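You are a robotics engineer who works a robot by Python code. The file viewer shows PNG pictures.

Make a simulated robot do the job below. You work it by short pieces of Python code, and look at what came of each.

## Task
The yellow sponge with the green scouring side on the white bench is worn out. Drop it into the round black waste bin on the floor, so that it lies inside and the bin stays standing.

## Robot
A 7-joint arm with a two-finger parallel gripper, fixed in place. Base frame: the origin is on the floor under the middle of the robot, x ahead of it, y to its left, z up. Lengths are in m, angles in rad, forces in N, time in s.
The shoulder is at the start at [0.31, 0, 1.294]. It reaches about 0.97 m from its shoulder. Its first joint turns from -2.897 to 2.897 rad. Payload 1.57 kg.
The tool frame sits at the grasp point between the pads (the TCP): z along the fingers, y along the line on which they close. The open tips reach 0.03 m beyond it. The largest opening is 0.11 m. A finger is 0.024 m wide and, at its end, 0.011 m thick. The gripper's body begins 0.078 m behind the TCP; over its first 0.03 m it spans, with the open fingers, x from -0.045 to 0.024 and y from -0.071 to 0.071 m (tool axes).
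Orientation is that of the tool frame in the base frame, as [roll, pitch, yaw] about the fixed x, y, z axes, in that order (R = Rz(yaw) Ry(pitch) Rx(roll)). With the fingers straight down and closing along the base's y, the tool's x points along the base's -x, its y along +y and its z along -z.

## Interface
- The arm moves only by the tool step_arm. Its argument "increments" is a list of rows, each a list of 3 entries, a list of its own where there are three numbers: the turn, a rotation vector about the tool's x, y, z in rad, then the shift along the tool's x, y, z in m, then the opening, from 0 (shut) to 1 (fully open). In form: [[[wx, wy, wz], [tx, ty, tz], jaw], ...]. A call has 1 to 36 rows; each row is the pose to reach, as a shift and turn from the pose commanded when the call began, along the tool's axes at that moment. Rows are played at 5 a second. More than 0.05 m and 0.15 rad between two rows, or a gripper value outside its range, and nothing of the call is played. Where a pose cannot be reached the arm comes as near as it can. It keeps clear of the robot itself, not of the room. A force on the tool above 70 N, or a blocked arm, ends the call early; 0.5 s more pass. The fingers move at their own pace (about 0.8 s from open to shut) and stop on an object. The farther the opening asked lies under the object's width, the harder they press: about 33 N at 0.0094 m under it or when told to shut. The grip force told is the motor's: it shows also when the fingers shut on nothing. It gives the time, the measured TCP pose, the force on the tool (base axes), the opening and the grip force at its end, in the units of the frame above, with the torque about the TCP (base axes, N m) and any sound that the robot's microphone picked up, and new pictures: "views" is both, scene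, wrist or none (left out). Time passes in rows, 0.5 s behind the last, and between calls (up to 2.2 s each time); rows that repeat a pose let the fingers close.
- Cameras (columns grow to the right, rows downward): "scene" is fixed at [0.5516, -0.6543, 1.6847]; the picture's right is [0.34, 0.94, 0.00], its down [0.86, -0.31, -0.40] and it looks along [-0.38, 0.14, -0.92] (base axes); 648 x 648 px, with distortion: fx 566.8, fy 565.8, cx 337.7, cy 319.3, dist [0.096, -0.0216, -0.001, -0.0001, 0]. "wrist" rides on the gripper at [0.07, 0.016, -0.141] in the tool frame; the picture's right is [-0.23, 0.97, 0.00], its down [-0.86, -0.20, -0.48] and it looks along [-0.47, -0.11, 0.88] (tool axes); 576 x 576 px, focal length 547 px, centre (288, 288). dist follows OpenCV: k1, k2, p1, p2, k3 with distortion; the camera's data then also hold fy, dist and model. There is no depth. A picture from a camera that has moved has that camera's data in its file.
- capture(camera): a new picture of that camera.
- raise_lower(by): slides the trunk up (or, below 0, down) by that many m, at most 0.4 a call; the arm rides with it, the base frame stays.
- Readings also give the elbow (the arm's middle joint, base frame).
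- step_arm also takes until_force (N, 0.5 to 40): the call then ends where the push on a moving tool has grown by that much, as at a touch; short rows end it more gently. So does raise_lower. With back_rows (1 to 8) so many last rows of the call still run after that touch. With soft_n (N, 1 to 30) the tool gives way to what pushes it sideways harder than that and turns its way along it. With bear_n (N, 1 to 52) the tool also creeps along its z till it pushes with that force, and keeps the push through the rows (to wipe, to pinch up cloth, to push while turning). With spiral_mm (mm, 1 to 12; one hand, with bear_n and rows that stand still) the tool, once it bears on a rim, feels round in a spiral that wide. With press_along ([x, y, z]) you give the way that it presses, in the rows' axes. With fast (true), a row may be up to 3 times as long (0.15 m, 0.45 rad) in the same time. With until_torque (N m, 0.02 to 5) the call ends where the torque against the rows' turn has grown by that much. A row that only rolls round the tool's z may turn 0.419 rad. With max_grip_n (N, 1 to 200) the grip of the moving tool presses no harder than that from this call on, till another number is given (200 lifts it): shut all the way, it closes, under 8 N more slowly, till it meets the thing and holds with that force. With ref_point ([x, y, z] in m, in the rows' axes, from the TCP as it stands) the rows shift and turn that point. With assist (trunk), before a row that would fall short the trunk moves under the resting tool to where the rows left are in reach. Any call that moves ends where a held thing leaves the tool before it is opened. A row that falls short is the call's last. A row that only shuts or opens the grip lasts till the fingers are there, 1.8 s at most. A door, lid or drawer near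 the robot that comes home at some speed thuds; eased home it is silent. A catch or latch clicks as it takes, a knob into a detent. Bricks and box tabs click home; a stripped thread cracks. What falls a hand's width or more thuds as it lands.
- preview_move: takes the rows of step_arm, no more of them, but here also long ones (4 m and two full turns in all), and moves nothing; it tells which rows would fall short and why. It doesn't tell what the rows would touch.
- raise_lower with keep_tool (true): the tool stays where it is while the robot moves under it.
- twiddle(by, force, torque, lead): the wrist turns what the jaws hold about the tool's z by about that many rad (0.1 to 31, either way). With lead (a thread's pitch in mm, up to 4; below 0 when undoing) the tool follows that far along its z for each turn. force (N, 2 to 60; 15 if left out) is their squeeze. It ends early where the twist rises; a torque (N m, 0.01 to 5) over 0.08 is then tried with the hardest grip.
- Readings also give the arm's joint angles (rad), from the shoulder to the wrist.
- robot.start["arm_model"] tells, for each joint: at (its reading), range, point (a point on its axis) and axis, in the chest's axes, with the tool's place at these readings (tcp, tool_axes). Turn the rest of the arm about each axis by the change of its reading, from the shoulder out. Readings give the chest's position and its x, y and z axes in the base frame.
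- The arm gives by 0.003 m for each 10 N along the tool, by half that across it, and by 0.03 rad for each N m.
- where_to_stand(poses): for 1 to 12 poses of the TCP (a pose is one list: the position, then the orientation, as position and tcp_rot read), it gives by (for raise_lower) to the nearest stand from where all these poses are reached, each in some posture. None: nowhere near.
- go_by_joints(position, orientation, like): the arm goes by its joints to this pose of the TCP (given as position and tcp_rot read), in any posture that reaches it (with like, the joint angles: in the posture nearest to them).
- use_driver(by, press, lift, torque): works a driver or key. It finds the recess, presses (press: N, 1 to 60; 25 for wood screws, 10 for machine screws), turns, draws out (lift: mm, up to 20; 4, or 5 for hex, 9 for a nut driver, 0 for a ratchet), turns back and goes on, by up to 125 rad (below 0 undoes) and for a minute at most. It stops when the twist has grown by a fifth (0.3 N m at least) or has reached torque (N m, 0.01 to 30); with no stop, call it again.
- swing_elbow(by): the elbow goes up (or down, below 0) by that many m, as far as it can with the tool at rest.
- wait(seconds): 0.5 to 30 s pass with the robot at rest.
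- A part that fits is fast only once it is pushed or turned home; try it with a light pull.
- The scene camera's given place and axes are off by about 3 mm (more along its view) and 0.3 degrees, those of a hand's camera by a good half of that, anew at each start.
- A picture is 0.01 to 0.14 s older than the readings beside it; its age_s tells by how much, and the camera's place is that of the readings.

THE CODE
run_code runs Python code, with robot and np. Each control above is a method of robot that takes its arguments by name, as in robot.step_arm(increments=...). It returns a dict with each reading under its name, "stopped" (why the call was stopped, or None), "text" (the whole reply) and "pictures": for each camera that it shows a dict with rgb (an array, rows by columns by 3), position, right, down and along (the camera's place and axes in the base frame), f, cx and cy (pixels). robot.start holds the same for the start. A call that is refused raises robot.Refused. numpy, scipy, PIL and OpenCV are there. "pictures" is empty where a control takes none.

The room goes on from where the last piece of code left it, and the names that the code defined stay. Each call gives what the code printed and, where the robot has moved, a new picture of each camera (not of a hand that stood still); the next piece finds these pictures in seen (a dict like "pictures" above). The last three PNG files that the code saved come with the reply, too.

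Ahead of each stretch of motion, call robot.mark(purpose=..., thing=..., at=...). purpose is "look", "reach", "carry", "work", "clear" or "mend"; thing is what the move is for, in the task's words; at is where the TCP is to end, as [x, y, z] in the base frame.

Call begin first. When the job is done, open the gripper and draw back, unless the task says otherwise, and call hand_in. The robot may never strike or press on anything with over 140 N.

Request:
begin()

```text
The code runs in /workdir/runs/start0.
clock: 0.0
position: [0.0245, -0.5007, 1.185]
tcp_rot: [3.139, 0.0, 3.141]
force: [0.2, -0.4, -0.5]
wrist_torque: [-0.02, 0.03, -0.04]
finger_gap: 0.1099
gripper_force: 0.0
joint angles: [1.4, 1.777, 1.459, 1.443, 1.379, 1.705, 0.276]
elbow: [0.3375, -0.3741, 1.373]
trunk travel left (down, up): [-0.469, 0.141]
chest position: [0.3093, -0.0017, 1.294]
chest axes: [[1.0, -0.0002, -0.0001], [0.0002, 1.0, 0.001], [0.0001, -0.001, 1.0]]
at 0 s; pictures: scene, wrist
```

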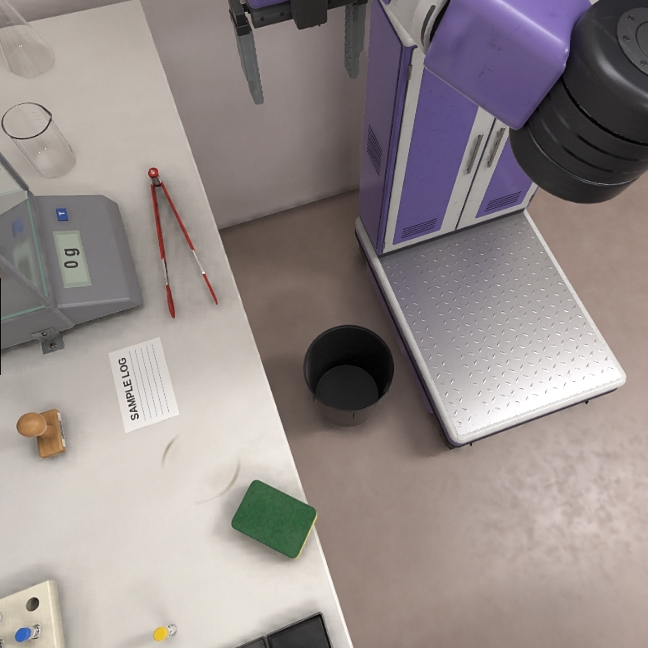

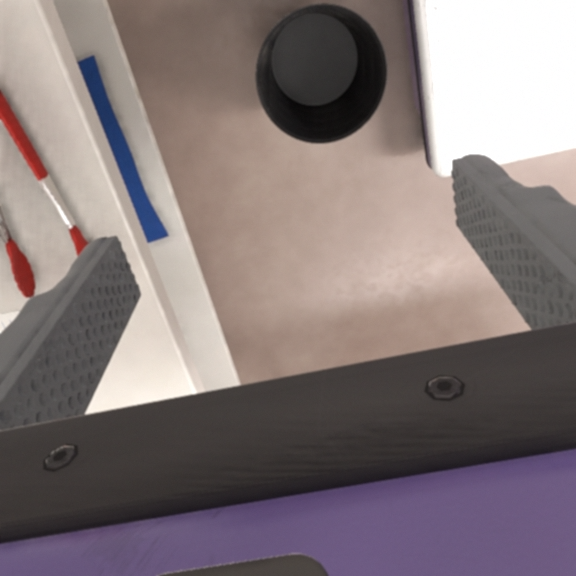

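```python
import numpy as np, cv2
from PIL import Image
s=robot.start
for k,v in s.items():
    if k!='pictures': print(k, v)
for c,p in s['pictures'].items():
    print(c,{k:v for k,v in p.items() if k!='rgb'})
sc=s['pictures']['scene']; wr=s['pictures']['wrist']
Image.fromarray(sc['rgb']).resize((1296,1296),Image.LANCZOS).save('scene.png')
Image.fromarray(wr['rgb']).resize((1152,1152),Image.LANCZOS).save('wrist.png')
Image.fromarray(sc['rgb'][460:580,215:335]).resize((960,960),Image.BICUBIC).save('sponge.png')
```

```text
stopped None
text clock: 0.0
position: [0.0245, -0.5007, 1.185]
tcp_rot: [3.139, 0.0, 3.141]
force: [0.2, -0.4, -0.5]
wrist_torque: [-0.02, 0.03, -0.04]
finger_gap: 0.1099
gripper_force: 0.0
joint angles: [1.4, 1.777, 1.459, 1.443, 1.379, 1.705, 0.276]
elbow: [0.3375, -0.3741, 1.373]
trunk travel left (down, up): [-0.469, 0.141]
chest position: [0.3093, -0.0017, 1.294]
chest axes: [[1.0, -0.0002, -0.0001], [0.0002, 1.0, 0.001], [0.0001, -0.001, 1.0]]
clock 0.0
position [0.0245, -0.5007, 1.185]
tcp_rot [3.139, 0.0, 3.141]
force [0.2, -0.4, -0.5]
wrist_torque [-0.02, 0.03, -0.04]
finger_gap 0.1099
gripper_force 0.0
joint angles [1.4, 1.777, 1.459, 1.443, 1.379, 1.705, 0.276]
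elbow [0.3375, -0.3741, 1.373]
trunk travel left (down, up) [-0.469, 0.141]
chest position [0.3093, -0.0017, 1.294]
chest axes [[1.0, -0.0002, -0.0001], [0.0002, 1.0, 0.001], [0.0001, -0.001, 1.0]]
arm_model {'at': [1.39888, 1.77605, 1.4584, 1.44304, 1.37933, 1.70588, 0.27559], 'range': [[-2.86234, 2.86234], [-1.46608, 2.16421], [-2.56563, 2.56563], [0.03491, 2.56563], [-2.86234, 2.86234], [-2.00713, 2.00713], [-3.00197, 3.00197]], 'point': [[-0.0002, 0.0013, 0.1008], [-0.0002, 0.0012, 0.0008], [0.019, -0.1092, 0.0242], [0.0263, -0.3724, 0.0831], [-0.0658, -0.4372, 0.1049], [-0.2853, -0.4991, 0.136], [-0.2853, -0.4991, 0.066]], 'axis': [[0.0001, -0.001, -1.0], [-0.9853, -0.171, 0.0], [0.1674, -0.9644, 0.2047], [-0.0757, -0.2196, -0.9726], [-0.9536, -0.269, 0.135], [0.2715, -0.9624, 0.0005], [-0.0001, -0.0006, -1.0]], 'slides': [False, False, False, False, False, False, False], 'tcp': [-0.2853, -0.4992, -0.107], 'tool_axes': [[-1.0, 0.0006, 0.0001], [0.0006, 1.0, -0.0006], [-0.0001, -0.0006, -1.0]]}
scene {'position': array([ 0.5516, -0.6543,  1.6847]), 'right': array([0.3427, 0.9395, 0.    ]), 'down': array([ 0.8609, -0.314 , -0.4004]), 'along': array([-0.3761,  0.1372, -0.9164]), 'f': 566.8, 'cx': 337.7, 'cy': 319.3, 'fy': 565.8, 'dist': array([ 0.096 , -0.0216, -0.001 , -0.0001,  0.    ]), 'model': 'radial', 'age_s': 0.02}
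wrist {'position': array([-0.0454, -0.4845,  1.3264]), 'right': array([0.2265, 0.974 , 0.0011]), 'down': array([ 0.8551, -0.1995,  0.4784]), 'along': array([ 0.4663, -0.1074, -0.8781]), 'f': 547.2, 'cx': 288.0, 'cy': 288.0, 'age_s': 0.035}
at 0 s; pictures: scene.png, wrist.png, sponge.png
```

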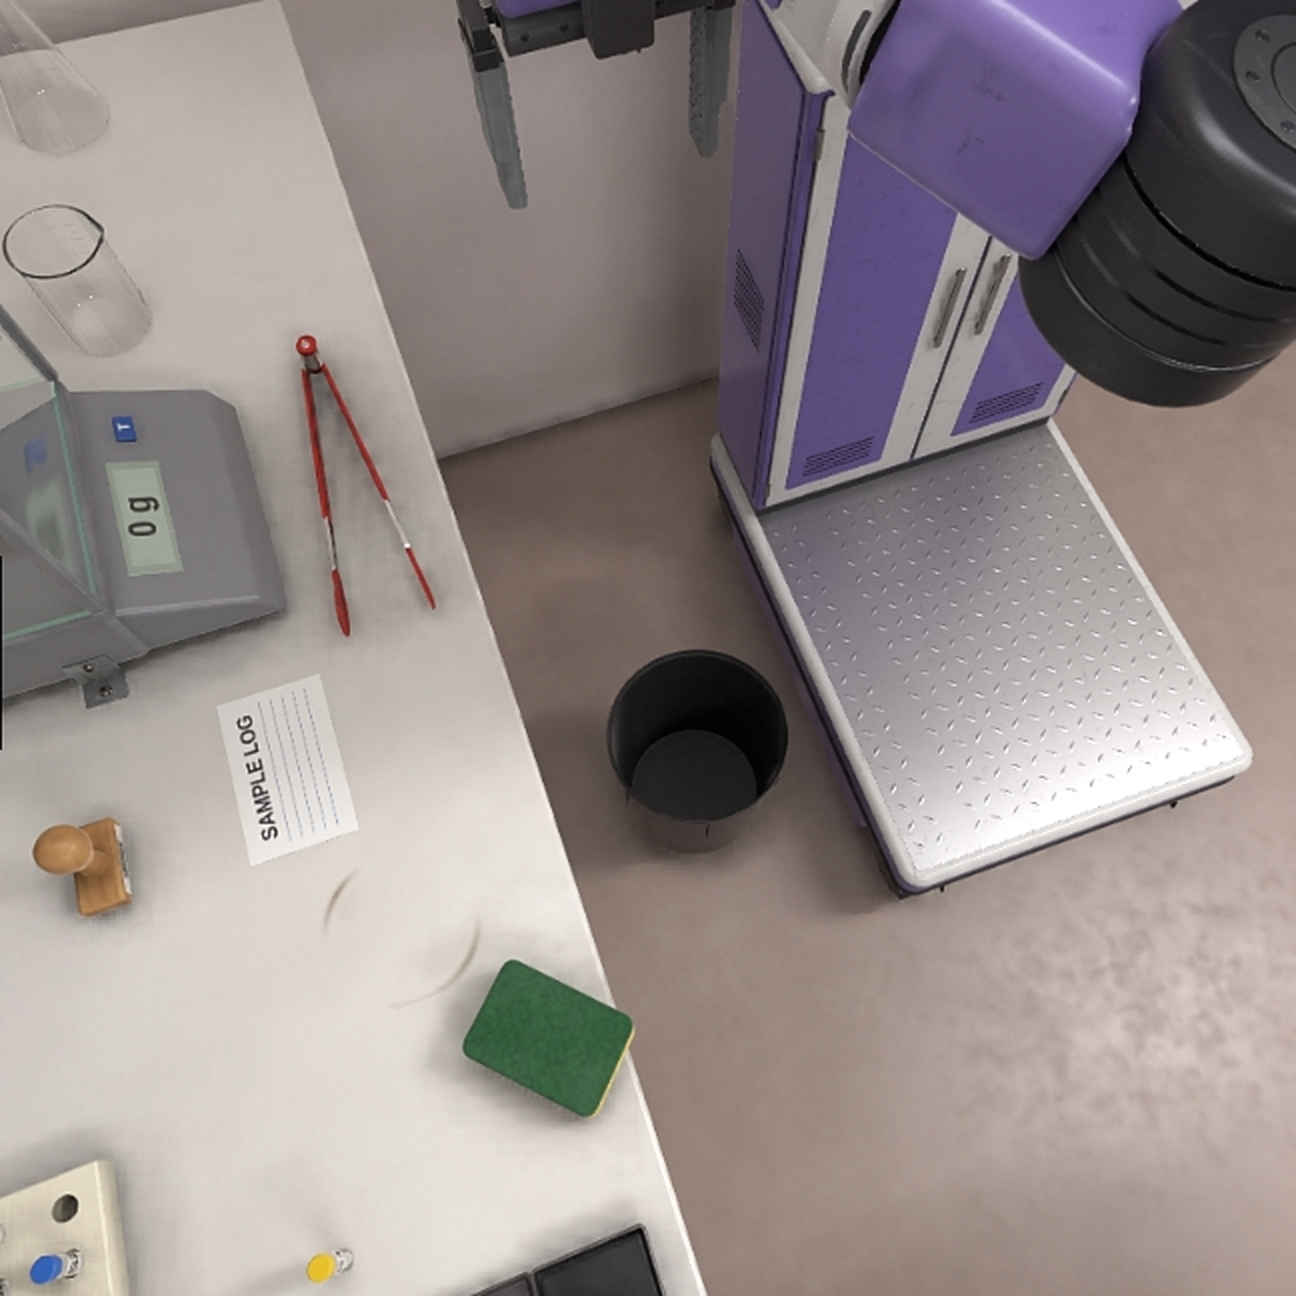

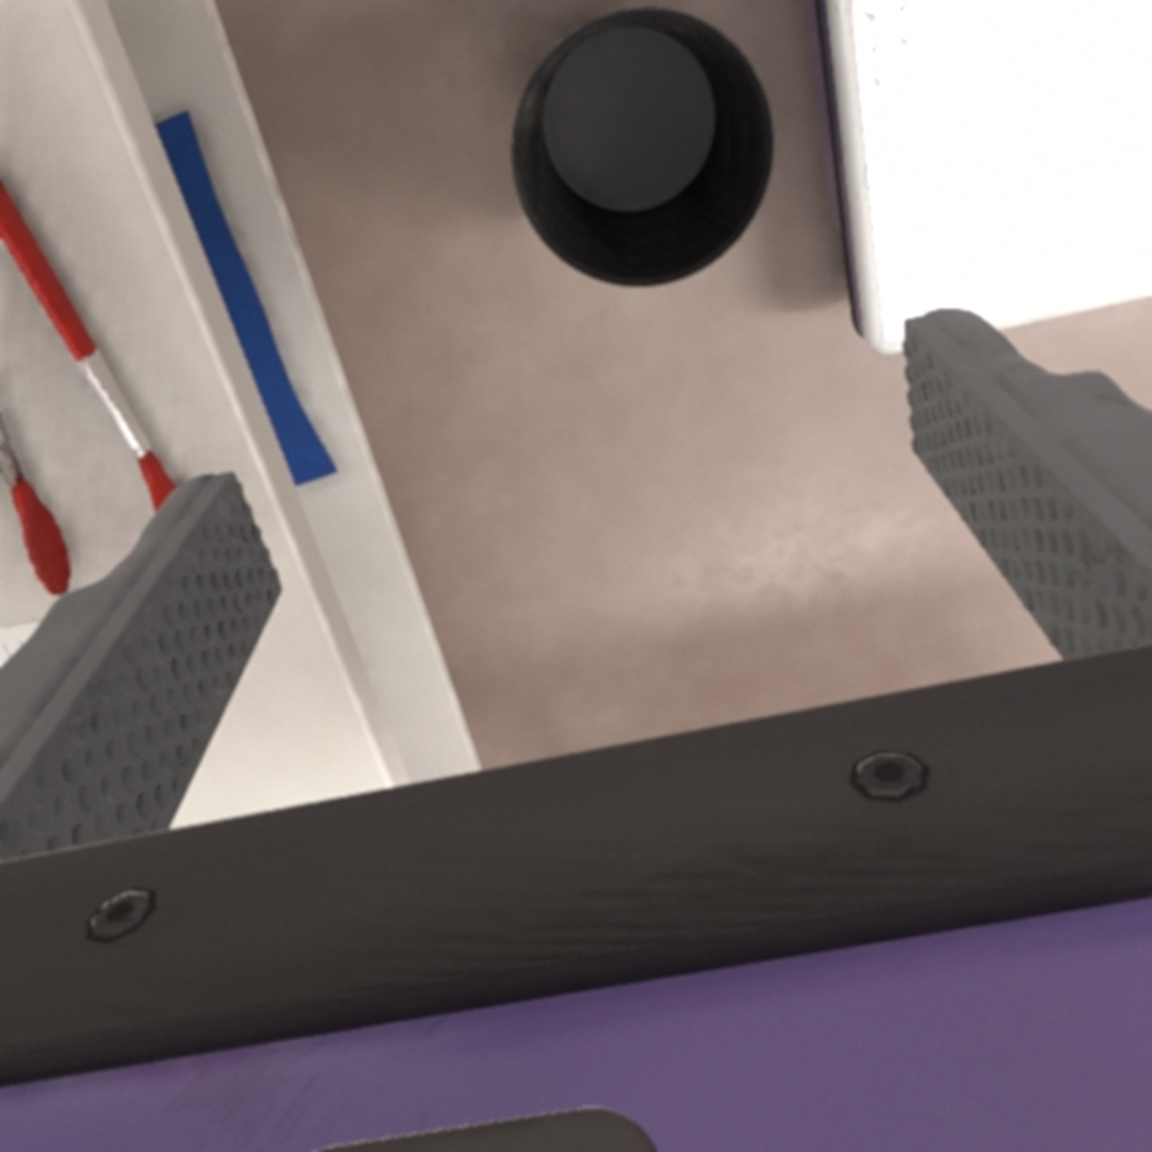

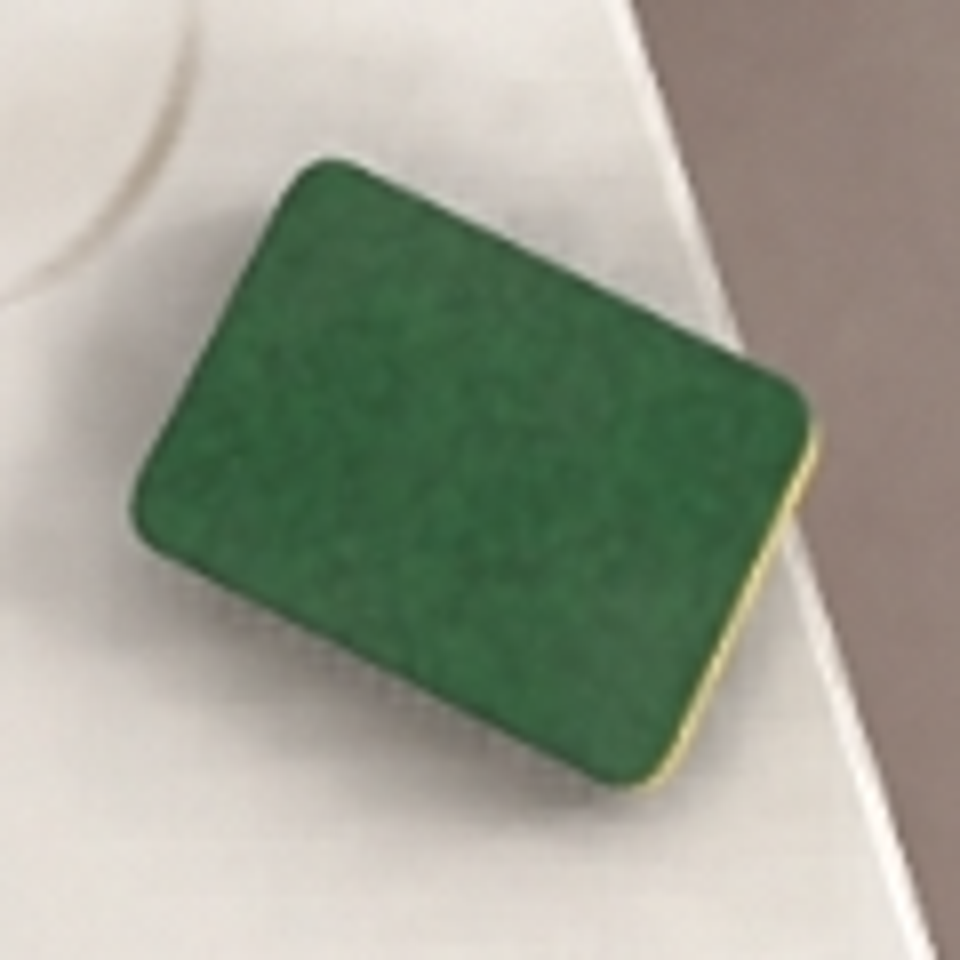

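```python
from scipy.spatial.transform import Rotation as Rot
from scipy.optimize import least_squares
def ray(p,u,v):
    if 'dist' in p:
        K=np.array([[p['f'],0,p['cx']],[0,p['fy'],p['cy']],[0,0,1]])
        x,y=cv2.undistortPoints(np.array([[[u,v]]],float),K,np.array(p['dist']))[0,0]
    else:
        x=(u-p['cx'])/p['f'];y=(v-p['cy'])/p['f']
    d=np.array(p['along'])+x*np.array(p['right'])+y*np.array(p['down'])
    return np.array(p['position']),d/np.linalg.norm(d)
def proj(p,X):
    X=np.atleast_2d(X)-p['position']
    c=np.stack([X@p['right'],X@p['down'],X@p['along']],1)
    if 'dist' in p:
        K=np.array([[p['f'],0,p['cx']],[0,p['fy'],p['cy']],[0,0,1]])
        return cv2.projectPoints(c,np.zeros(3),np.zeros(3),K,np.array(p['dist']))[0][:,0]
    return np.stack([p['cx']+p['f']*c[:,0]/c[:,2],p['cy']+p['f']*c[:,1]/c[:,2]],1)
def tri(*rs):
    A=np.zeros((3,3));b=np.zeros(3)
    for o,d in rs:
        M=np.eye(3)-np.outer(d,d);A+=M;b+=M@o
    X=np.linalg.solve(A,b)
    return X,[np.linalg.norm(np.cross(X-o,d)) for o,d in rs]
def onz(p,u,v,z):
    o,d=ray(p,u,v);return o+d*(z-o[2])/d[2]
np.set_printoptions(precision=4,suppress=True)
for a,b in [((346,635),(58,594)),((387,499),(86,357)),((408,548),(146,455)),((336,570),(18,482)),((694,785),(630,118)),((915,885),(885,352))]:
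    print(tri(ray(sc,a[0]/2,a[1]/2),ray(wr,b[0]/2,b[1]/2)))
Image.fromarray(np.clip((sc['rgb'][310:440,285:415]/255.)**0.5*255,0,255).astype(np.uint8)).resize((1040,1040),Image.BICUBIC).save('bin_s.png')
Image.fromarray(np.clip((wr['rgb'][0:160,240:400]/255.)**0.5*255,0,255).astype(np.uint8)).resize((960,960),Image.BICUBIC).save('bin_w.png')
```

```text
(array([ 0.1395, -0.7685,  0.8945]), [np.float64(0.00042544054759935764), np.float64(0.0004254405475994132)])
(array([ 0.0387, -0.708 ,  0.8989]), [np.float64(0.002473216760021197), np.float64(0.002473216760021158)])
(array([ 0.0847, -0.7039,  0.8952]), [np.float64(0.002641300242534966), np.float64(0.0026413002425351513)])
(array([ 0.0842, -0.7615,  0.895 ]), [np.float64(0.0016578645695044692), np.float64(0.0016578645695044184)])
(array([ 0.1011, -0.4571,  0.0004]), [np.float64(0.0023685806394744186), np.float64(0.0023685806394746324)])
(array([ 0.3738, -0.245 ,  0.1713]), [np.float64(0.00716444859609619), np.float64(0.007164448596096307)])
at 0 s; pictures: bin_s.png, bin_w.png
```

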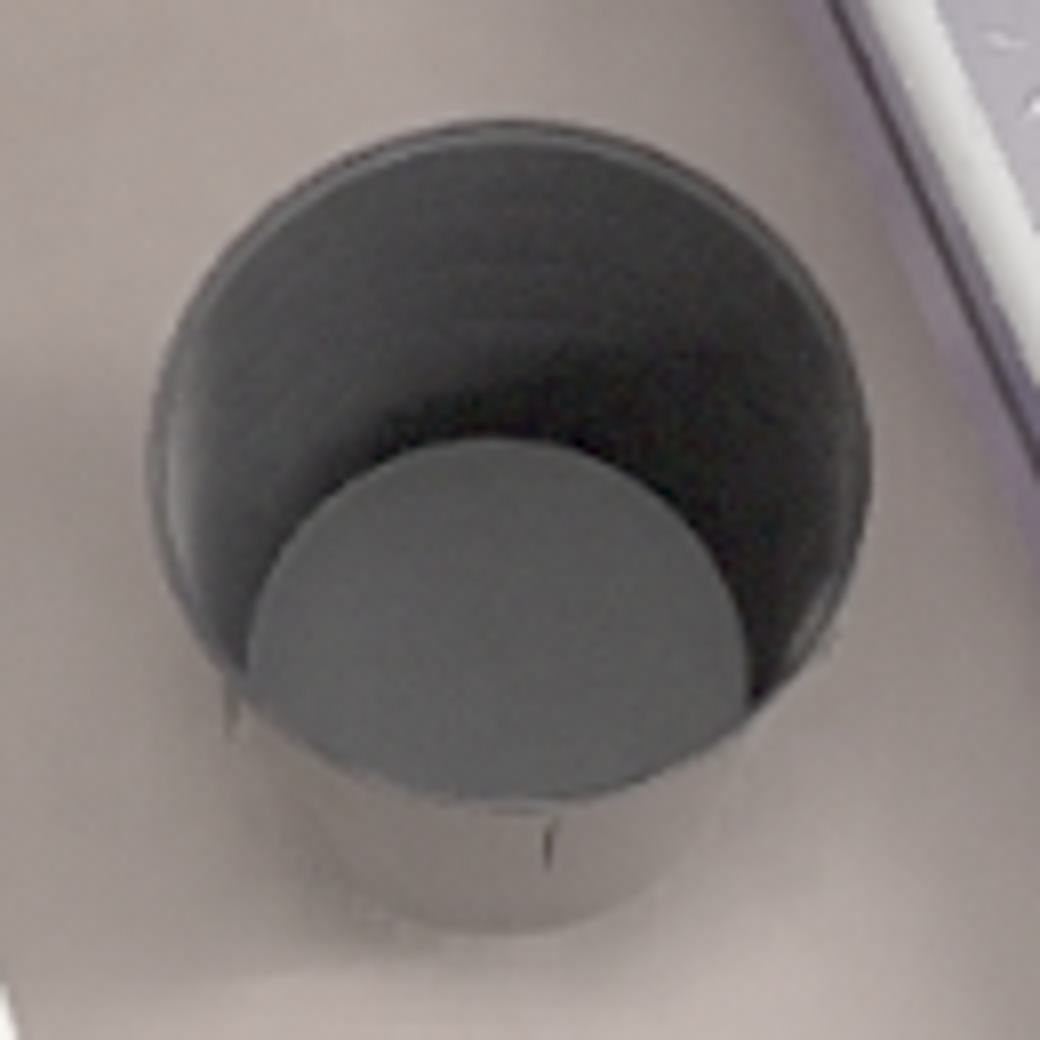

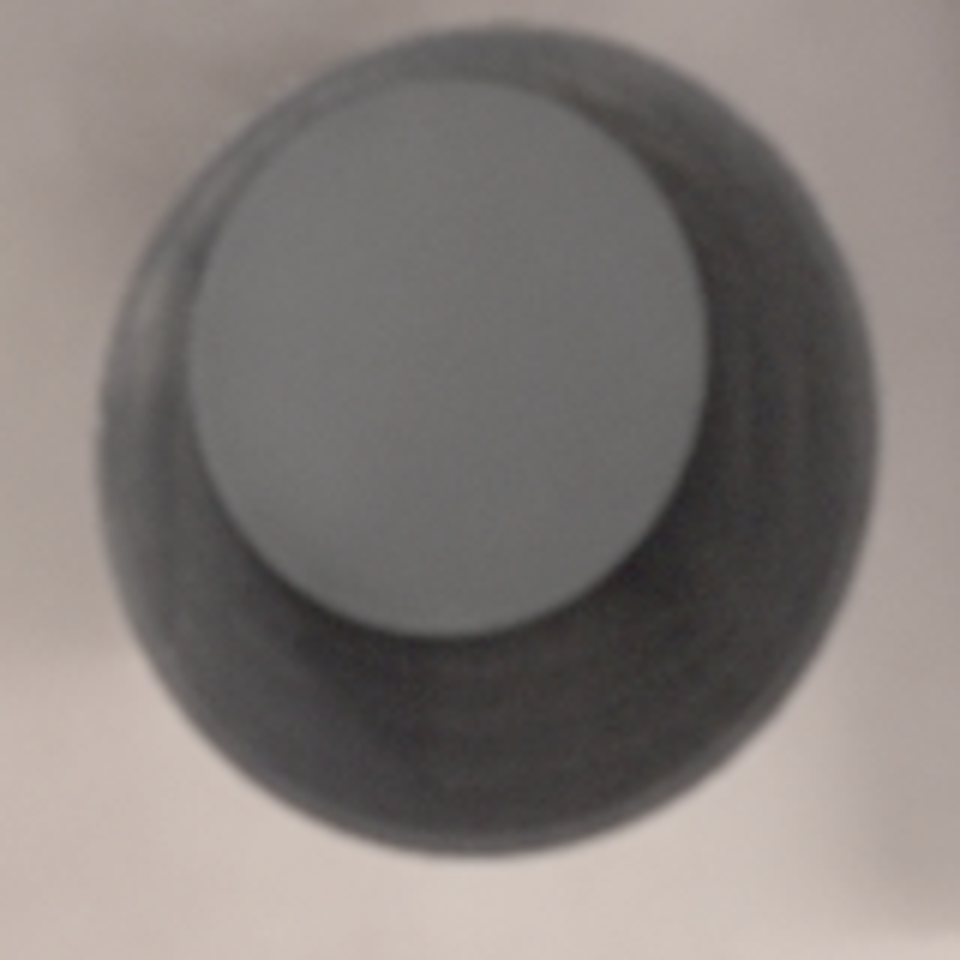

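```python
ps=np.array([(510,118),(330,163),(200,295),(146,460),(190,625),(520,812),(700,750),(850,590),(874,470),(820,285),(700,170)])/8+[285,310]-0.5
pw=np.array([(510,20),(300,80),(150,260),(98,460),(170,690),(330,830),(480,858),(700,780),(840,600),(882,420),(820,200),(680,62)])/6+[240,0]-0.5
def res(q):
    r=[]
    for p,P in((sc,ps),(wr,pw)):
        for u,v in P:
            X=onz(p,u,v,q[2]); r.append(np.hypot(X[0]-q[0],X[1]-q[1])-q[3])
    return r
o=least_squares(res,[0.1,-0.46,0.25,0.12]);print(o.x,np.abs(o.fun).max())
rim=o.x
for z in (0.88,0.89,0.90):
    print('edge',z,[onz(sc,u/2,v/2,z) for u,v in[(281,5),(440,460),(600,970),(705,1290)]])
    print('   w',[onz(wr,u/2,v/2,z) for u,v in[(78,5),(240,430),(392,785)]])
def sponge_rect(p,z):
    im=p['rgb'].astype(int)
    m=((im[...,1]-im[...,0]>18)&(im[...,1]-im[...,2]>10)).astype(np.uint8)
    cs,_=cv2.findContours(m,cv2.RETR_EXTERNAL,cv2.CHAIN_APPROX_NONE)
    c=max(cs,key=cv2.contourArea)[:,0]
    P=np.array([onz(p,u,v,z) for u,v in c])
    return cv2.minAreaRect((P[:,:2]*1000).astype(np.float32)),c
for z in (0.91,0.92,0.93): print(z,sponge_rect(sc,z)[0])
# platform edge
print([onz(sc,u/2,v/2,0.17) for u,v in[(712,450),(900,885),(1250,760)]])
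# cabinet front seen in wrist
for z in(0.1,0.3,0.5,0.7,0.8): print(z,[onz(wr,u/2,v/2,z) for u,v in[(215,5),(482,768)]])
```

```text
[ 0.1039 -0.4584  0.2608  0.1195] 0.0047118331669007
edge 0.88 [array([-0.5469, -0.6642,  0.88  ]), array([ 0.0033, -0.6613,  0.88  ]), array([ 0.4359, -0.6668,  0.88  ]), array([ 0.633 , -0.6649,  0.88  ])]
   w [array([-0.0782, -0.6612,  0.88  ]), array([ 0.0885, -0.6644,  0.88  ]), array([ 0.2902, -0.6599,  0.88  ])]
edge 0.89 [array([-0.5332, -0.6641,  0.89  ]), array([ 0.0101, -0.6612,  0.89  ]), array([ 0.4374, -0.6667,  0.89  ]), array([ 0.632 , -0.6647,  0.89  ])]
   w [array([-0.0775, -0.6572,  0.89  ]), array([ 0.0855, -0.6604,  0.89  ]), array([ 0.2826, -0.656 ,  0.89  ])]
edge 0.9 [array([-0.5196, -0.664 ,  0.9   ]), array([ 0.0169, -0.6611,  0.9   ]), array([ 0.4388, -0.6665,  0.9   ]), array([ 0.631 , -0.6646,  0.9   ])]
   w [array([-0.0767, -0.6533,  0.9   ]), array([ 0.0825, -0.6564,  0.9   ]), array([ 0.2751, -0.6521,  0.9   ])]
0.91 ((466.2438659667969, -710.4679565429688), (93.63847351074219, 63.90525817871094), 44.749176025390625)
0.92 ((467.3457336425781, -709.742919921875), (92.4297866821289, 63.08036422729492), 44.74919128417969)
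0.93 ((468.4475402832031, -709.0177612304688), (91.22107696533203, 62.2553825378418), 44.74919509887695)
[array([-0.3539, -0.2629,  0.17  ]), array([ 0.3665, -0.2706,  0.17  ]), array([0.3687, 0.2461, 0.17  ])]
0.1 [array([-0.1047, -0.8374,  0.1   ]), array([ 0.8762, -0.8336,  0.1   ])]
0.3 [array([-0.095 , -0.7798,  0.3   ]), array([ 0.7259, -0.7766,  0.3   ])]
0.5 [array([-0.0854, -0.7223,  0.5   ]), array([ 0.5756, -0.7197,  0.5   ])]
0.7 [array([-0.0757, -0.6647,  0.7   ]), array([ 0.4253, -0.6628,  0.7   ])]
0.8 [array([-0.0709, -0.636 ,  0.8   ]), array([ 0.3502, -0.6343,  0.8   ])]
at 0 s; pictures: none, as the robot has not moved
```

```python
def Rof(rpy): return Rot.from_euler('xyz',rpy)
Rdown=Rot.from_matrix(np.diag([-1.,1,-1]))
def tool(yaw_deg,lean_deg=0):
    # lean>0: wrist goes toward the tool's -x (fingers point toward +x of the tool)
    return Rot.from_euler('z',yaw_deg,degrees=True)*Rdown*Rot.from_euler('y',lean_deg,degrees=True)
def rows_from(p0,R0,poses):
    return [[(R0.inv()*R).as_rotvec().tolist(),R0.inv().apply(np.array(p)-p0).tolist(),float(j)] for p,R,j in poses]
p0=np.array(s['position']);R0=Rof(s['tcp_rot'])
G=np.array([0.467,-0.710,0.922])
for lean in (0,10,15,20,25):
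    R=tool(44.7,lean)
    pre=G-R.apply([0,0,0.10])
    print(lean,R.apply([0,0,1]),pre)
    print(robot.preview_move(increments=rows_from(p0,R0,[(pre,R,1),(G,R,1)]))['text'])
    print(robot.where_to_stand(poses=[list(G)+list(R.as_euler('xyz'))])['text'])
for yaw in (0,45,90):
    print(yaw,robot.where_to_stand(poses=[[0.104,-0.458,0.26]+list(tool(yaw).as_euler('xyz'))])['text'])
```

```text
0 [ 0.  0. -1.] [ 0.467 -0.71   1.022]
would fall short: row 1, 2 (row 1: the arm is stretched; short by 0.004 m and 0.0 rad; no clear posture reaches the last pose from here; it does with the tool turned by [-0.367, -0.367, 0.0] rad about the base axes; with assist the robot looks for a place from which the rows are in reach)
by: None
10 [-0.1234 -0.1221 -0.9848] [ 0.4793 -0.6978  1.0205]
every row is in reach
by: None
15 [-0.184  -0.1821 -0.9659] [ 0.4854 -0.6918  1.0186]
every row is in reach
by: None
20 [-0.2431 -0.2406 -0.9397] [ 0.4913 -0.6859  1.016 ]
every row is in reach
by: None
25 [-0.3004 -0.2973 -0.9063] [ 0.497  -0.6803  1.0126]
every row is in reach
by: -0.1
0 by: -0.4
45 by: -0.4
90 by: -0.4
at 0 s; pictures: scene, wrist
```

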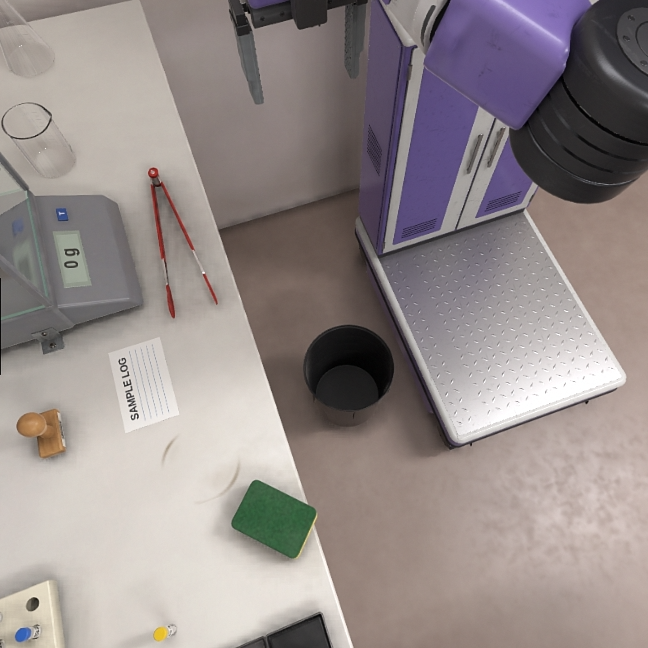

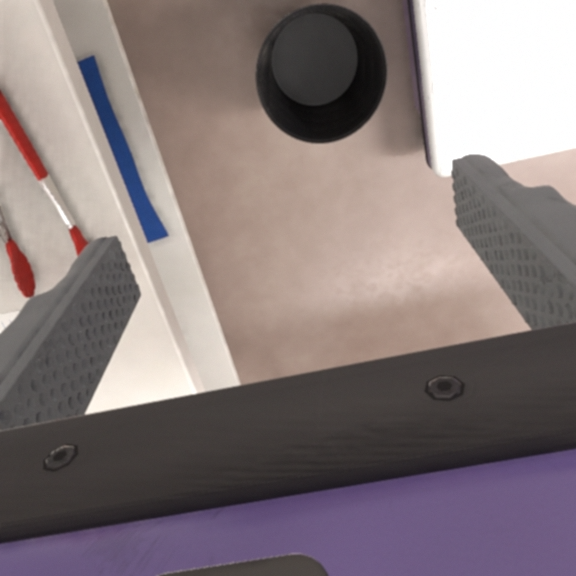

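```python
from scipy.spatial.transform import Slerp
def ease(n):
    t=np.arange(1,n+1)/n
    return 0.5-0.5*np.cos(np.pi*t)
def line(pa,Ra,pb,Rb,n,ja,jb=None):
    jb=ja if jb is None else jb
    sl=Slerp([0,1],Rot.concatenate([Ra,Rb]))
    return [(pa+(pb-pa)*u,sl(min(u,1)),ja+(jb-ja)*u) for u in ease(n)]
def maxstep(p0,R0,poses):
    P=[p0]+[q[0] for q in poses];Rs=[R0]+[q[1] for q in poses]
    return max(np.linalg.norm(b-a) for a,b in zip(P,P[1:])),max((a.inv()*b).magnitude() for a,b in zip(Rs,Rs[1:]))
Rg=tool(44.7,20)
G=np.array([0.471,-0.706,0.925])
pre=G-Rg.apply([0,0,0.09])
poses=line(p0,R0,pre,Rg,19,1)
print(pre,maxstep(p0,R0,poses))
rows=rows_from(p0,R0,poses)
pv=robot.preview_move(increments=rows)['text'];print(pv)
if 'every row' in pv:
    robot.mark(purpose='reach',thing='yellow sponge with the green scouring side',at=pre.tolist())
    r=robot.step_arm(increments=rows,views='both');print(r['text'])
    pc,Rc=pre.copy(),Rg
```

```text
[ 0.4929 -0.6843  1.0096] (np.float64(0.04399868133439423), 0.07035606091809246)
every row is in reach
clock: 5.0
position: [0.4937, -0.685, 1.0104]
tcp_rot: [-3.139, -0.352, -2.366]
force: [-0.1, -0.1, 0.2]
wrist_torque: [0.03, 0.04, -0.01]
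finger_gap: 0.1099
gripper_force: 0.2
joint angles: [0.744, 1.428, 1.466, 0.977, 1.532, 1.297, 0.679]
elbow: [0.562, -0.2855, 1.25]
joints allow a turn about the tool's z of: [2.269, -3.665]
trunk travel left (down, up): [-0.469, 0.141]
chest position: [0.3111, -0.0014, 1.2952]
chest axes: [[1.0, 0.0, -0.0005], [0.0, 1.0, 0.0009], [0.0005, -0.0009, 1.0]]
at 5 s; pictures: scene, wrist
```

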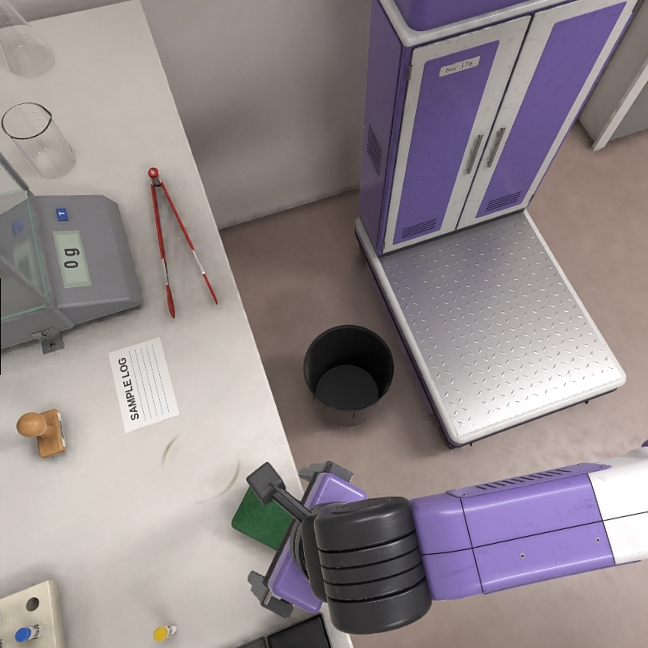

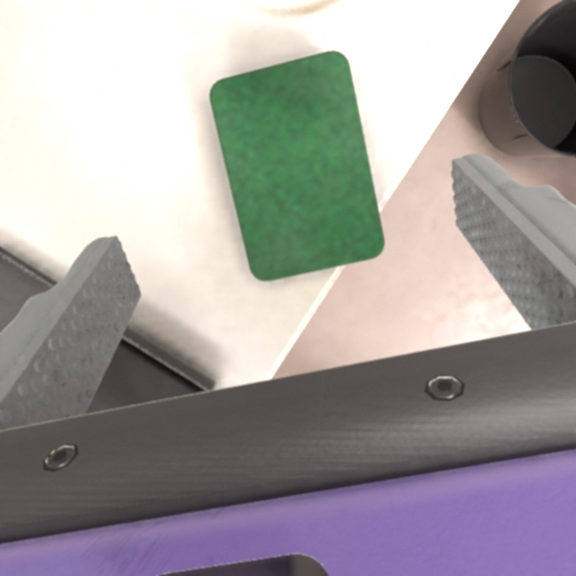

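```python
w2=seen['wrist'];s2=seen['scene']
for z in (0.90,0.905,0.91,0.915,0.92,0.925,0.93):
    print(z,np.round(np.hstack(sponge_rect(w2,z)[0]),1),np.round(np.hstack(sponge_rect(sc,z)[0]),1))
Image.fromarray(w2['rgb']).resize((1152,1152),Image.LANCZOS).save('wrist.png')
Image.fromarray(sc['rgb'][420:648,140:368]).resize((1140,1140),Image.LANCZOS).save('sc.png')
for z in (0.875,0.88,0.885,0.89,0.895):
    print(z,'w2 edge',[onz(w2,u,v,z) for u,v in[(519,1),(383,210),(273,378)]])
```

```text
0.9 [ 466.  -707.5   98.2   67.    45. ] [ 465.1 -711.2   94.8   64.7   44.7]
0.905 [ 466.  -707.1   96.3   65.7   45. ] [ 465.7 -710.8   94.2   64.3   44.7]
0.91 [ 466.1 -706.6   94.5   64.5   45. ] [ 466.2 -710.5   93.6   63.9   44.7]
0.915 [ 466.2 -706.2   92.6   63.2   45. ] [ 466.8 -710.1   93.    63.5   44.7]
0.92 [ 466.2 -705.8   90.8   62.    45. ] [ 467.3 -709.7   92.4   63.1   44.7]
0.925 [ 466.3 -705.4   89.    60.7   45. ] [ 467.9 -709.4   91.8   62.7   44.7]
0.93 [ 466.4 -704.9   87.1   59.5   45. ] [ 468.4 -709.    91.2   62.3   44.7]
0.875 w2 edge [array([ 0.3409, -0.6611,  0.875 ]), array([ 0.4592, -0.6606,  0.875 ]), array([ 0.5688, -0.6604,  0.875 ])]
0.88 w2 edge [array([ 0.3431, -0.6616,  0.88  ]), array([ 0.4594, -0.661 ,  0.88  ]), array([ 0.5671, -0.6608,  0.88  ])]
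0.885 w2 edge [array([ 0.3453, -0.662 ,  0.885 ]), array([ 0.4596, -0.6614,  0.885 ]), array([ 0.5654, -0.6612,  0.885 ])]
0.89 w2 edge [array([ 0.3475, -0.6624,  0.89  ]), array([ 0.4598, -0.6618,  0.89  ]), array([ 0.5637, -0.6616,  0.89  ])]
0.895 w2 edge [array([ 0.3497, -0.6628,  0.895 ]), array([ 0.4599, -0.6622,  0.895 ]), array([ 0.562, -0.662,  0.895])]
at 5 s; pictures: wrist.png, sc.png
```

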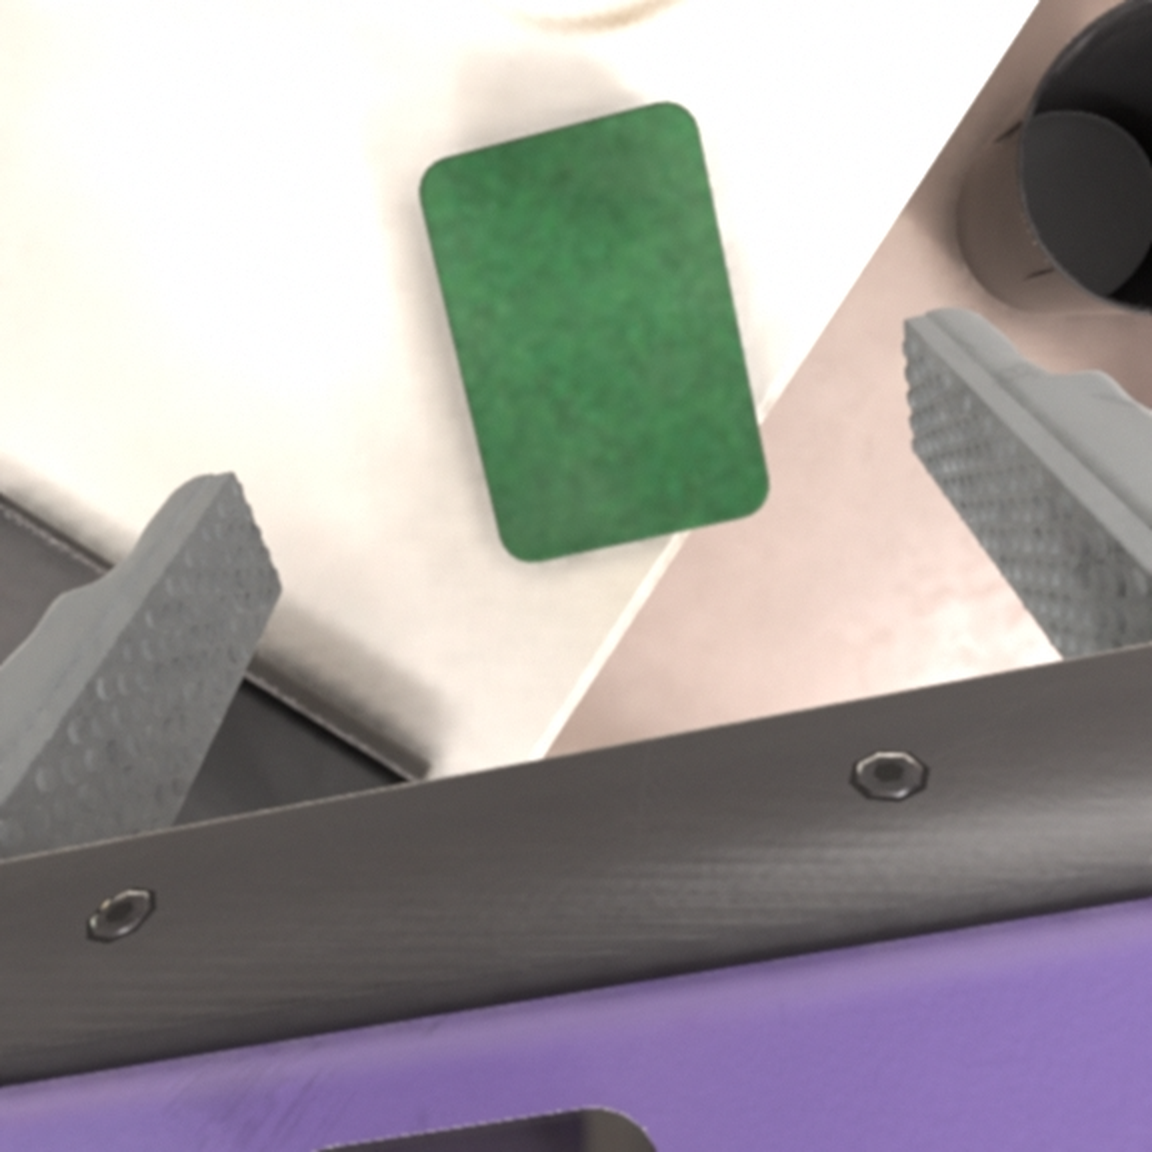

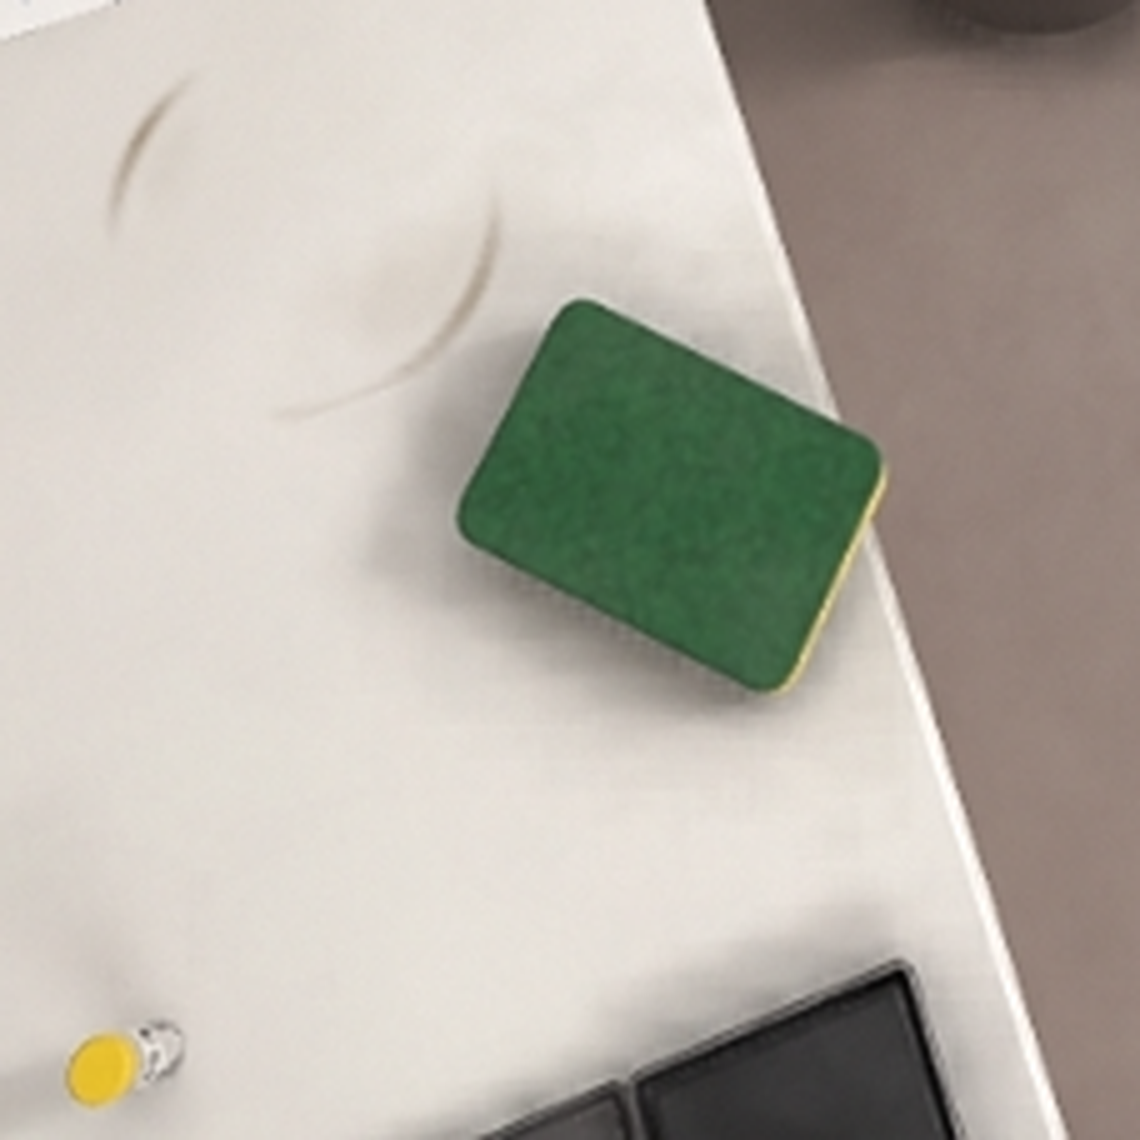

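```python
G=np.array([0.4708,-0.7018,0.923])
poses=line(pc,Rc,G,Rg,7,1,0.85)+[(G,Rg,0.0)]
rows=rows_from(pc,Rc,poses)
pv=robot.preview_move(increments=rows)['text'];print(pv,maxstep(pc,Rc,poses))
if 'every row' in pv:
    robot.mark(purpose='reach',thing='yellow sponge with the green scouring side',at=G.tolist())
    r=robot.step_arm(increments=rows,max_grip_n=15,views='both');print(r['text'])
    pc,Rc=G.copy(),Rg
```

```text
every row is in reach (np.float64(0.02025655178995096), 0.0)
clock: 11.1
position: [0.4702, -0.7009, 0.9251]
tcp_rot: [3.141, -0.348, -2.36]
force: [-0.5, -0.6, 3.1]
wrist_torque: [-0.04, 0.0, -0.01]
finger_gap: 0.0357
gripper_force: 8.5
joint angles: [0.857, 1.323, 1.501, 0.803, 1.56, 1.185, 0.756]
elbow: [0.5247, -0.3052, 1.2034]
joints allow a turn about the tool's z of: [2.094, -3.665]
trunk travel left (down, up): [-0.469, 0.141]
chest position: [0.311, -0.0014, 1.2952]
chest axes: [[1.0, 0.0, -0.0005], [0.0, 1.0, 0.0009], [0.0005, -0.0009, 1.0]]
at 11 s; pictures: scene, wrist
```

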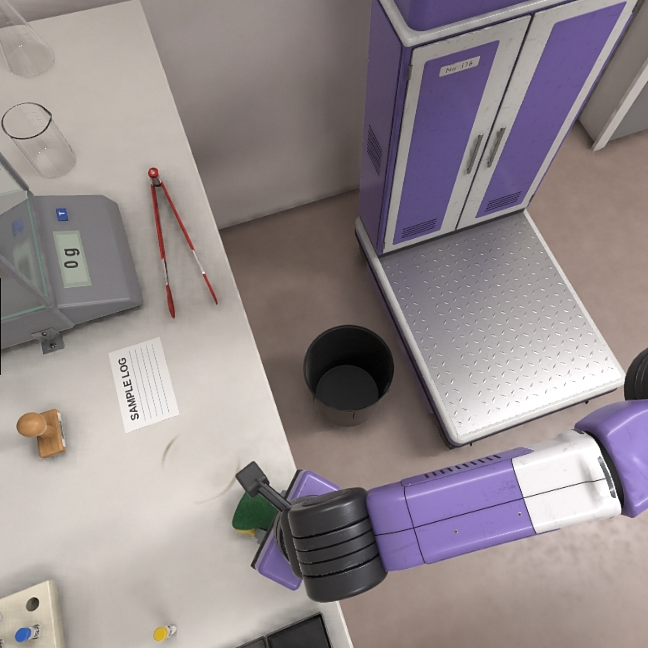

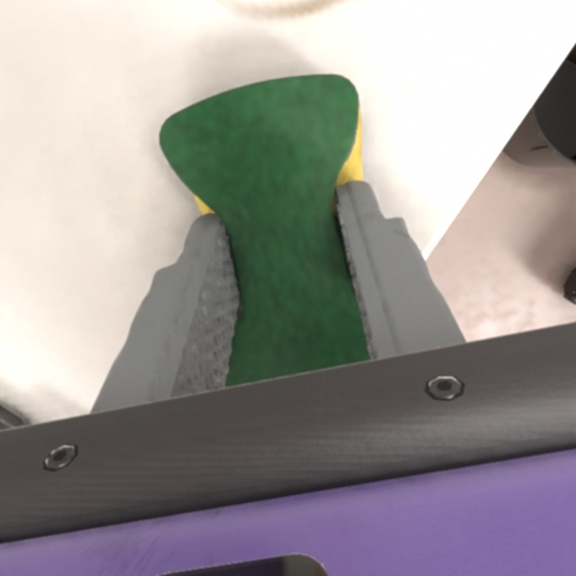

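```python
c=robot.capture(camera='wrist');print(c['text'])
from scipy.interpolate import CubicSpline
def bez(P,u):
    P=[np.array(p,float) for p in P]
    while len(P)>1: P=[a+(b-a)*u for a,b in zip(P,P[1:])]
    return P[0]
B=np.array([0.104,-0.458,0.62])
ctrl=[G,G+[0,0.0,0.14],[0.40,-0.56,1.06],[0.16,-0.43,1.0],[0.104,-0.458,0.86],B]
U=np.linspace(0,1,400);C=np.array([bez(ctrl,u) for u in U]);L=np.r_[0,np.cumsum(np.linalg.norm(np.diff(C,axis=0),axis=1))]
print(L[-1])
def trap(n,a=0.25):
    t=(np.arange(n)+0.5)/n
    v=np.sin(np.pi/2*np.clip(np.minimum(t,1-t)/a,0,1))
    return np.cumsum(v)/v.sum()
Rb=tool(10,0)
sl=Slerp([0,1],Rot.concatenate([Rg,Rb]))
poses=[]
for f in trap(26):
    p=np.array([np.interp(f*L[-1],L,C[:,i]) for i in range(3)])
    g=np.clip((f-0.08)/0.7,0,1);g=g*g*(3-2*g)
    poses.append((p,sl(g),0.0))
for p,R,j in poses: print(p,np.degrees(R.as_euler('xyz')))
print(maxstep(pc,Rc,poses))
print(robot.preview_move(increments=rows_from(pc,Rc,poses))['text'])
```

```text
taken
0.7701682226410286
[ 0.4708 -0.7017  0.9274] [ 180.   -20.  -135.3]
[ 0.4703 -0.7009  0.9401] [ 180.   -20.  -135.3]
[ 0.468  -0.697   0.9602] [ 180.   -20.  -135.3]
[ 0.4611 -0.6865  0.984 ] [-179.9993  -19.998  -135.3038]
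[ 0.4466 -0.6675  1.005 ] [-179.9222  -19.7626 -135.7467]
[ 0.4252 -0.6432  1.0181] [-179.7148  -19.0927 -136.9958]
[ 0.4    -0.6178  1.0232] [-179.4165  -18.0118 -138.9805]
[ 0.3732 -0.5937  1.0224] [-179.0907  -16.5967 -141.5282]
[ 0.3455 -0.571   1.0171] [-178.7938  -14.9138 -144.4962]
[ 0.3174 -0.5501  1.0082] [-178.5722  -13.0346 -147.7493]
[ 0.2893 -0.531   0.9958] [-178.4581  -11.0352 -151.1605]
[ 0.2616 -0.5139  0.9802] [-178.4666   -8.9954 -154.6098]
[ 0.2347 -0.4988  0.9612] [-178.5953   -6.9956 -157.9816]
[ 0.2092 -0.4861  0.939 ] [-178.8248   -5.1152 -161.1616]
[ 0.1857 -0.4758  0.9136] [-179.1212   -3.4299 -164.0338]
[ 0.1649 -0.4679  0.8851] [-179.439    -2.0106 -166.4787]
[ 0.1472 -0.4625  0.8541] [-179.7258   -0.9237 -168.3726]
[ 0.1329 -0.4591  0.821 ] [-179.9283   -0.2324 -169.5888]
[ 0.1219 -0.4574  0.7866] [-180.    0. -170.]
[ 0.1141 -0.4568  0.7514] [-180.    0. -170.]
[ 0.1089 -0.457   0.7166] [-180.    0. -170.]
[ 0.106  -0.4574  0.6848] [-180.    0. -170.]
[ 0.1046 -0.4578  0.6577] [-180.    0. -170.]
[ 0.1041 -0.4579  0.6372] [-180.    0. -170.]
[ 0.104  -0.458   0.6244] [-180.    0. -170.]
[ 0.104 -0.458  0.62 ] [-180.    0. -170.]
(np.float64(0.036153549782473114), 0.06996077452311554)
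every row is in reach
at 11 s; pictures: scene, wrist
```

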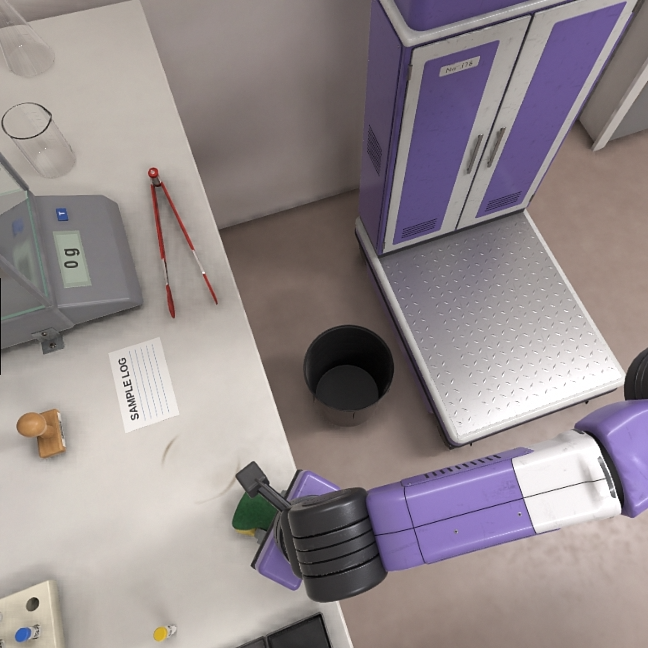

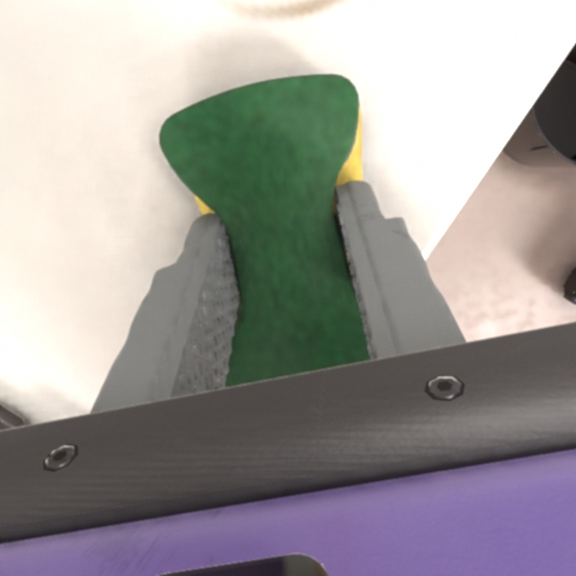

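```python
robot.mark(purpose='carry',thing='yellow sponge with the green scouring side',at=B.tolist())
r=robot.step_arm(increments=rows_from(pc,Rc,poses),views='both');print(r['text'],r['stopped'])
pc,Rc=B.copy(),Rb
```

```text
clock: 17.2
position: [0.1042, -0.4571, 0.6194]
tcp_rot: [3.141, 0.002, -2.968]
force: [-0.6, -0.4, 0.0]
wrist_torque: [0.0, -0.02, -0.02]
finger_gap: 0.027
gripper_force: 12.2
joint angles: [1.372, 0.955, 1.948, 1.056, 2.009, 0.995, 0.286]
elbow: [0.3363, -0.303, 1.0572]
joints allow a turn about the tool's z of: [2.793, -3.665]
trunk travel left (down, up): [-0.469, 0.141]
chest position: [0.3103, -0.0022, 1.2937]
chest axes: [[1.0, 0.0, -0.0002], [0.0, 1.0, 0.0008], [0.0002, -0.0008, 1.0]] None
at 17 s; pictures: scene, wrist
```

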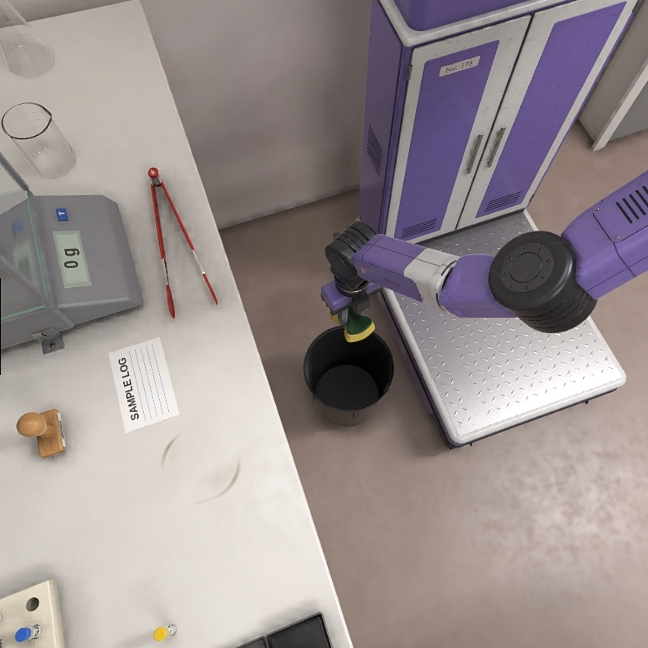

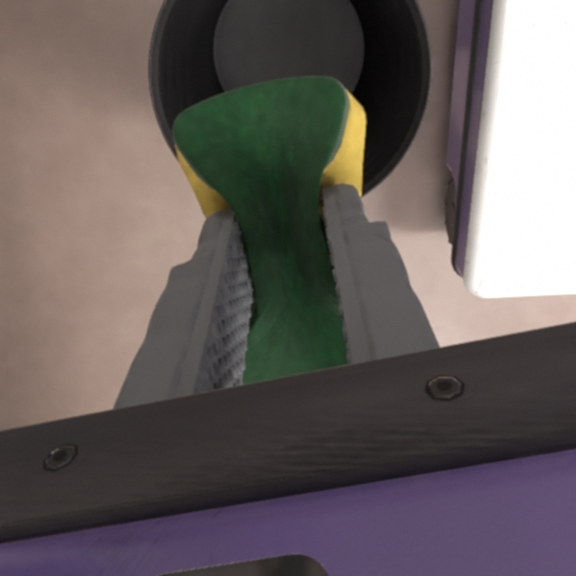

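```python
w3=seen['wrist']
a=np.linspace(0,2*np.pi,72,endpoint=False)
ring=np.stack([rim[0]+rim[3]*np.cos(a),rim[1]+rim[3]*np.sin(a),rim[2]+0*a],1)
im=cv2.resize(w3['rgb'],(1152,1152))
for u,v in proj(w3,ring): cv2.circle(im,(int(u*2),int(v*2)),3,(255,0,0),-1)
for u,v in proj(w3,np.array([[0.104,-0.457,0.005]])): cv2.circle(im,(int(u*2),int(v*2)),5,(0,255,255),-1)
Image.fromarray(im).save('chk.png')
```

```text
at 17 s; pictures: chk.png
```

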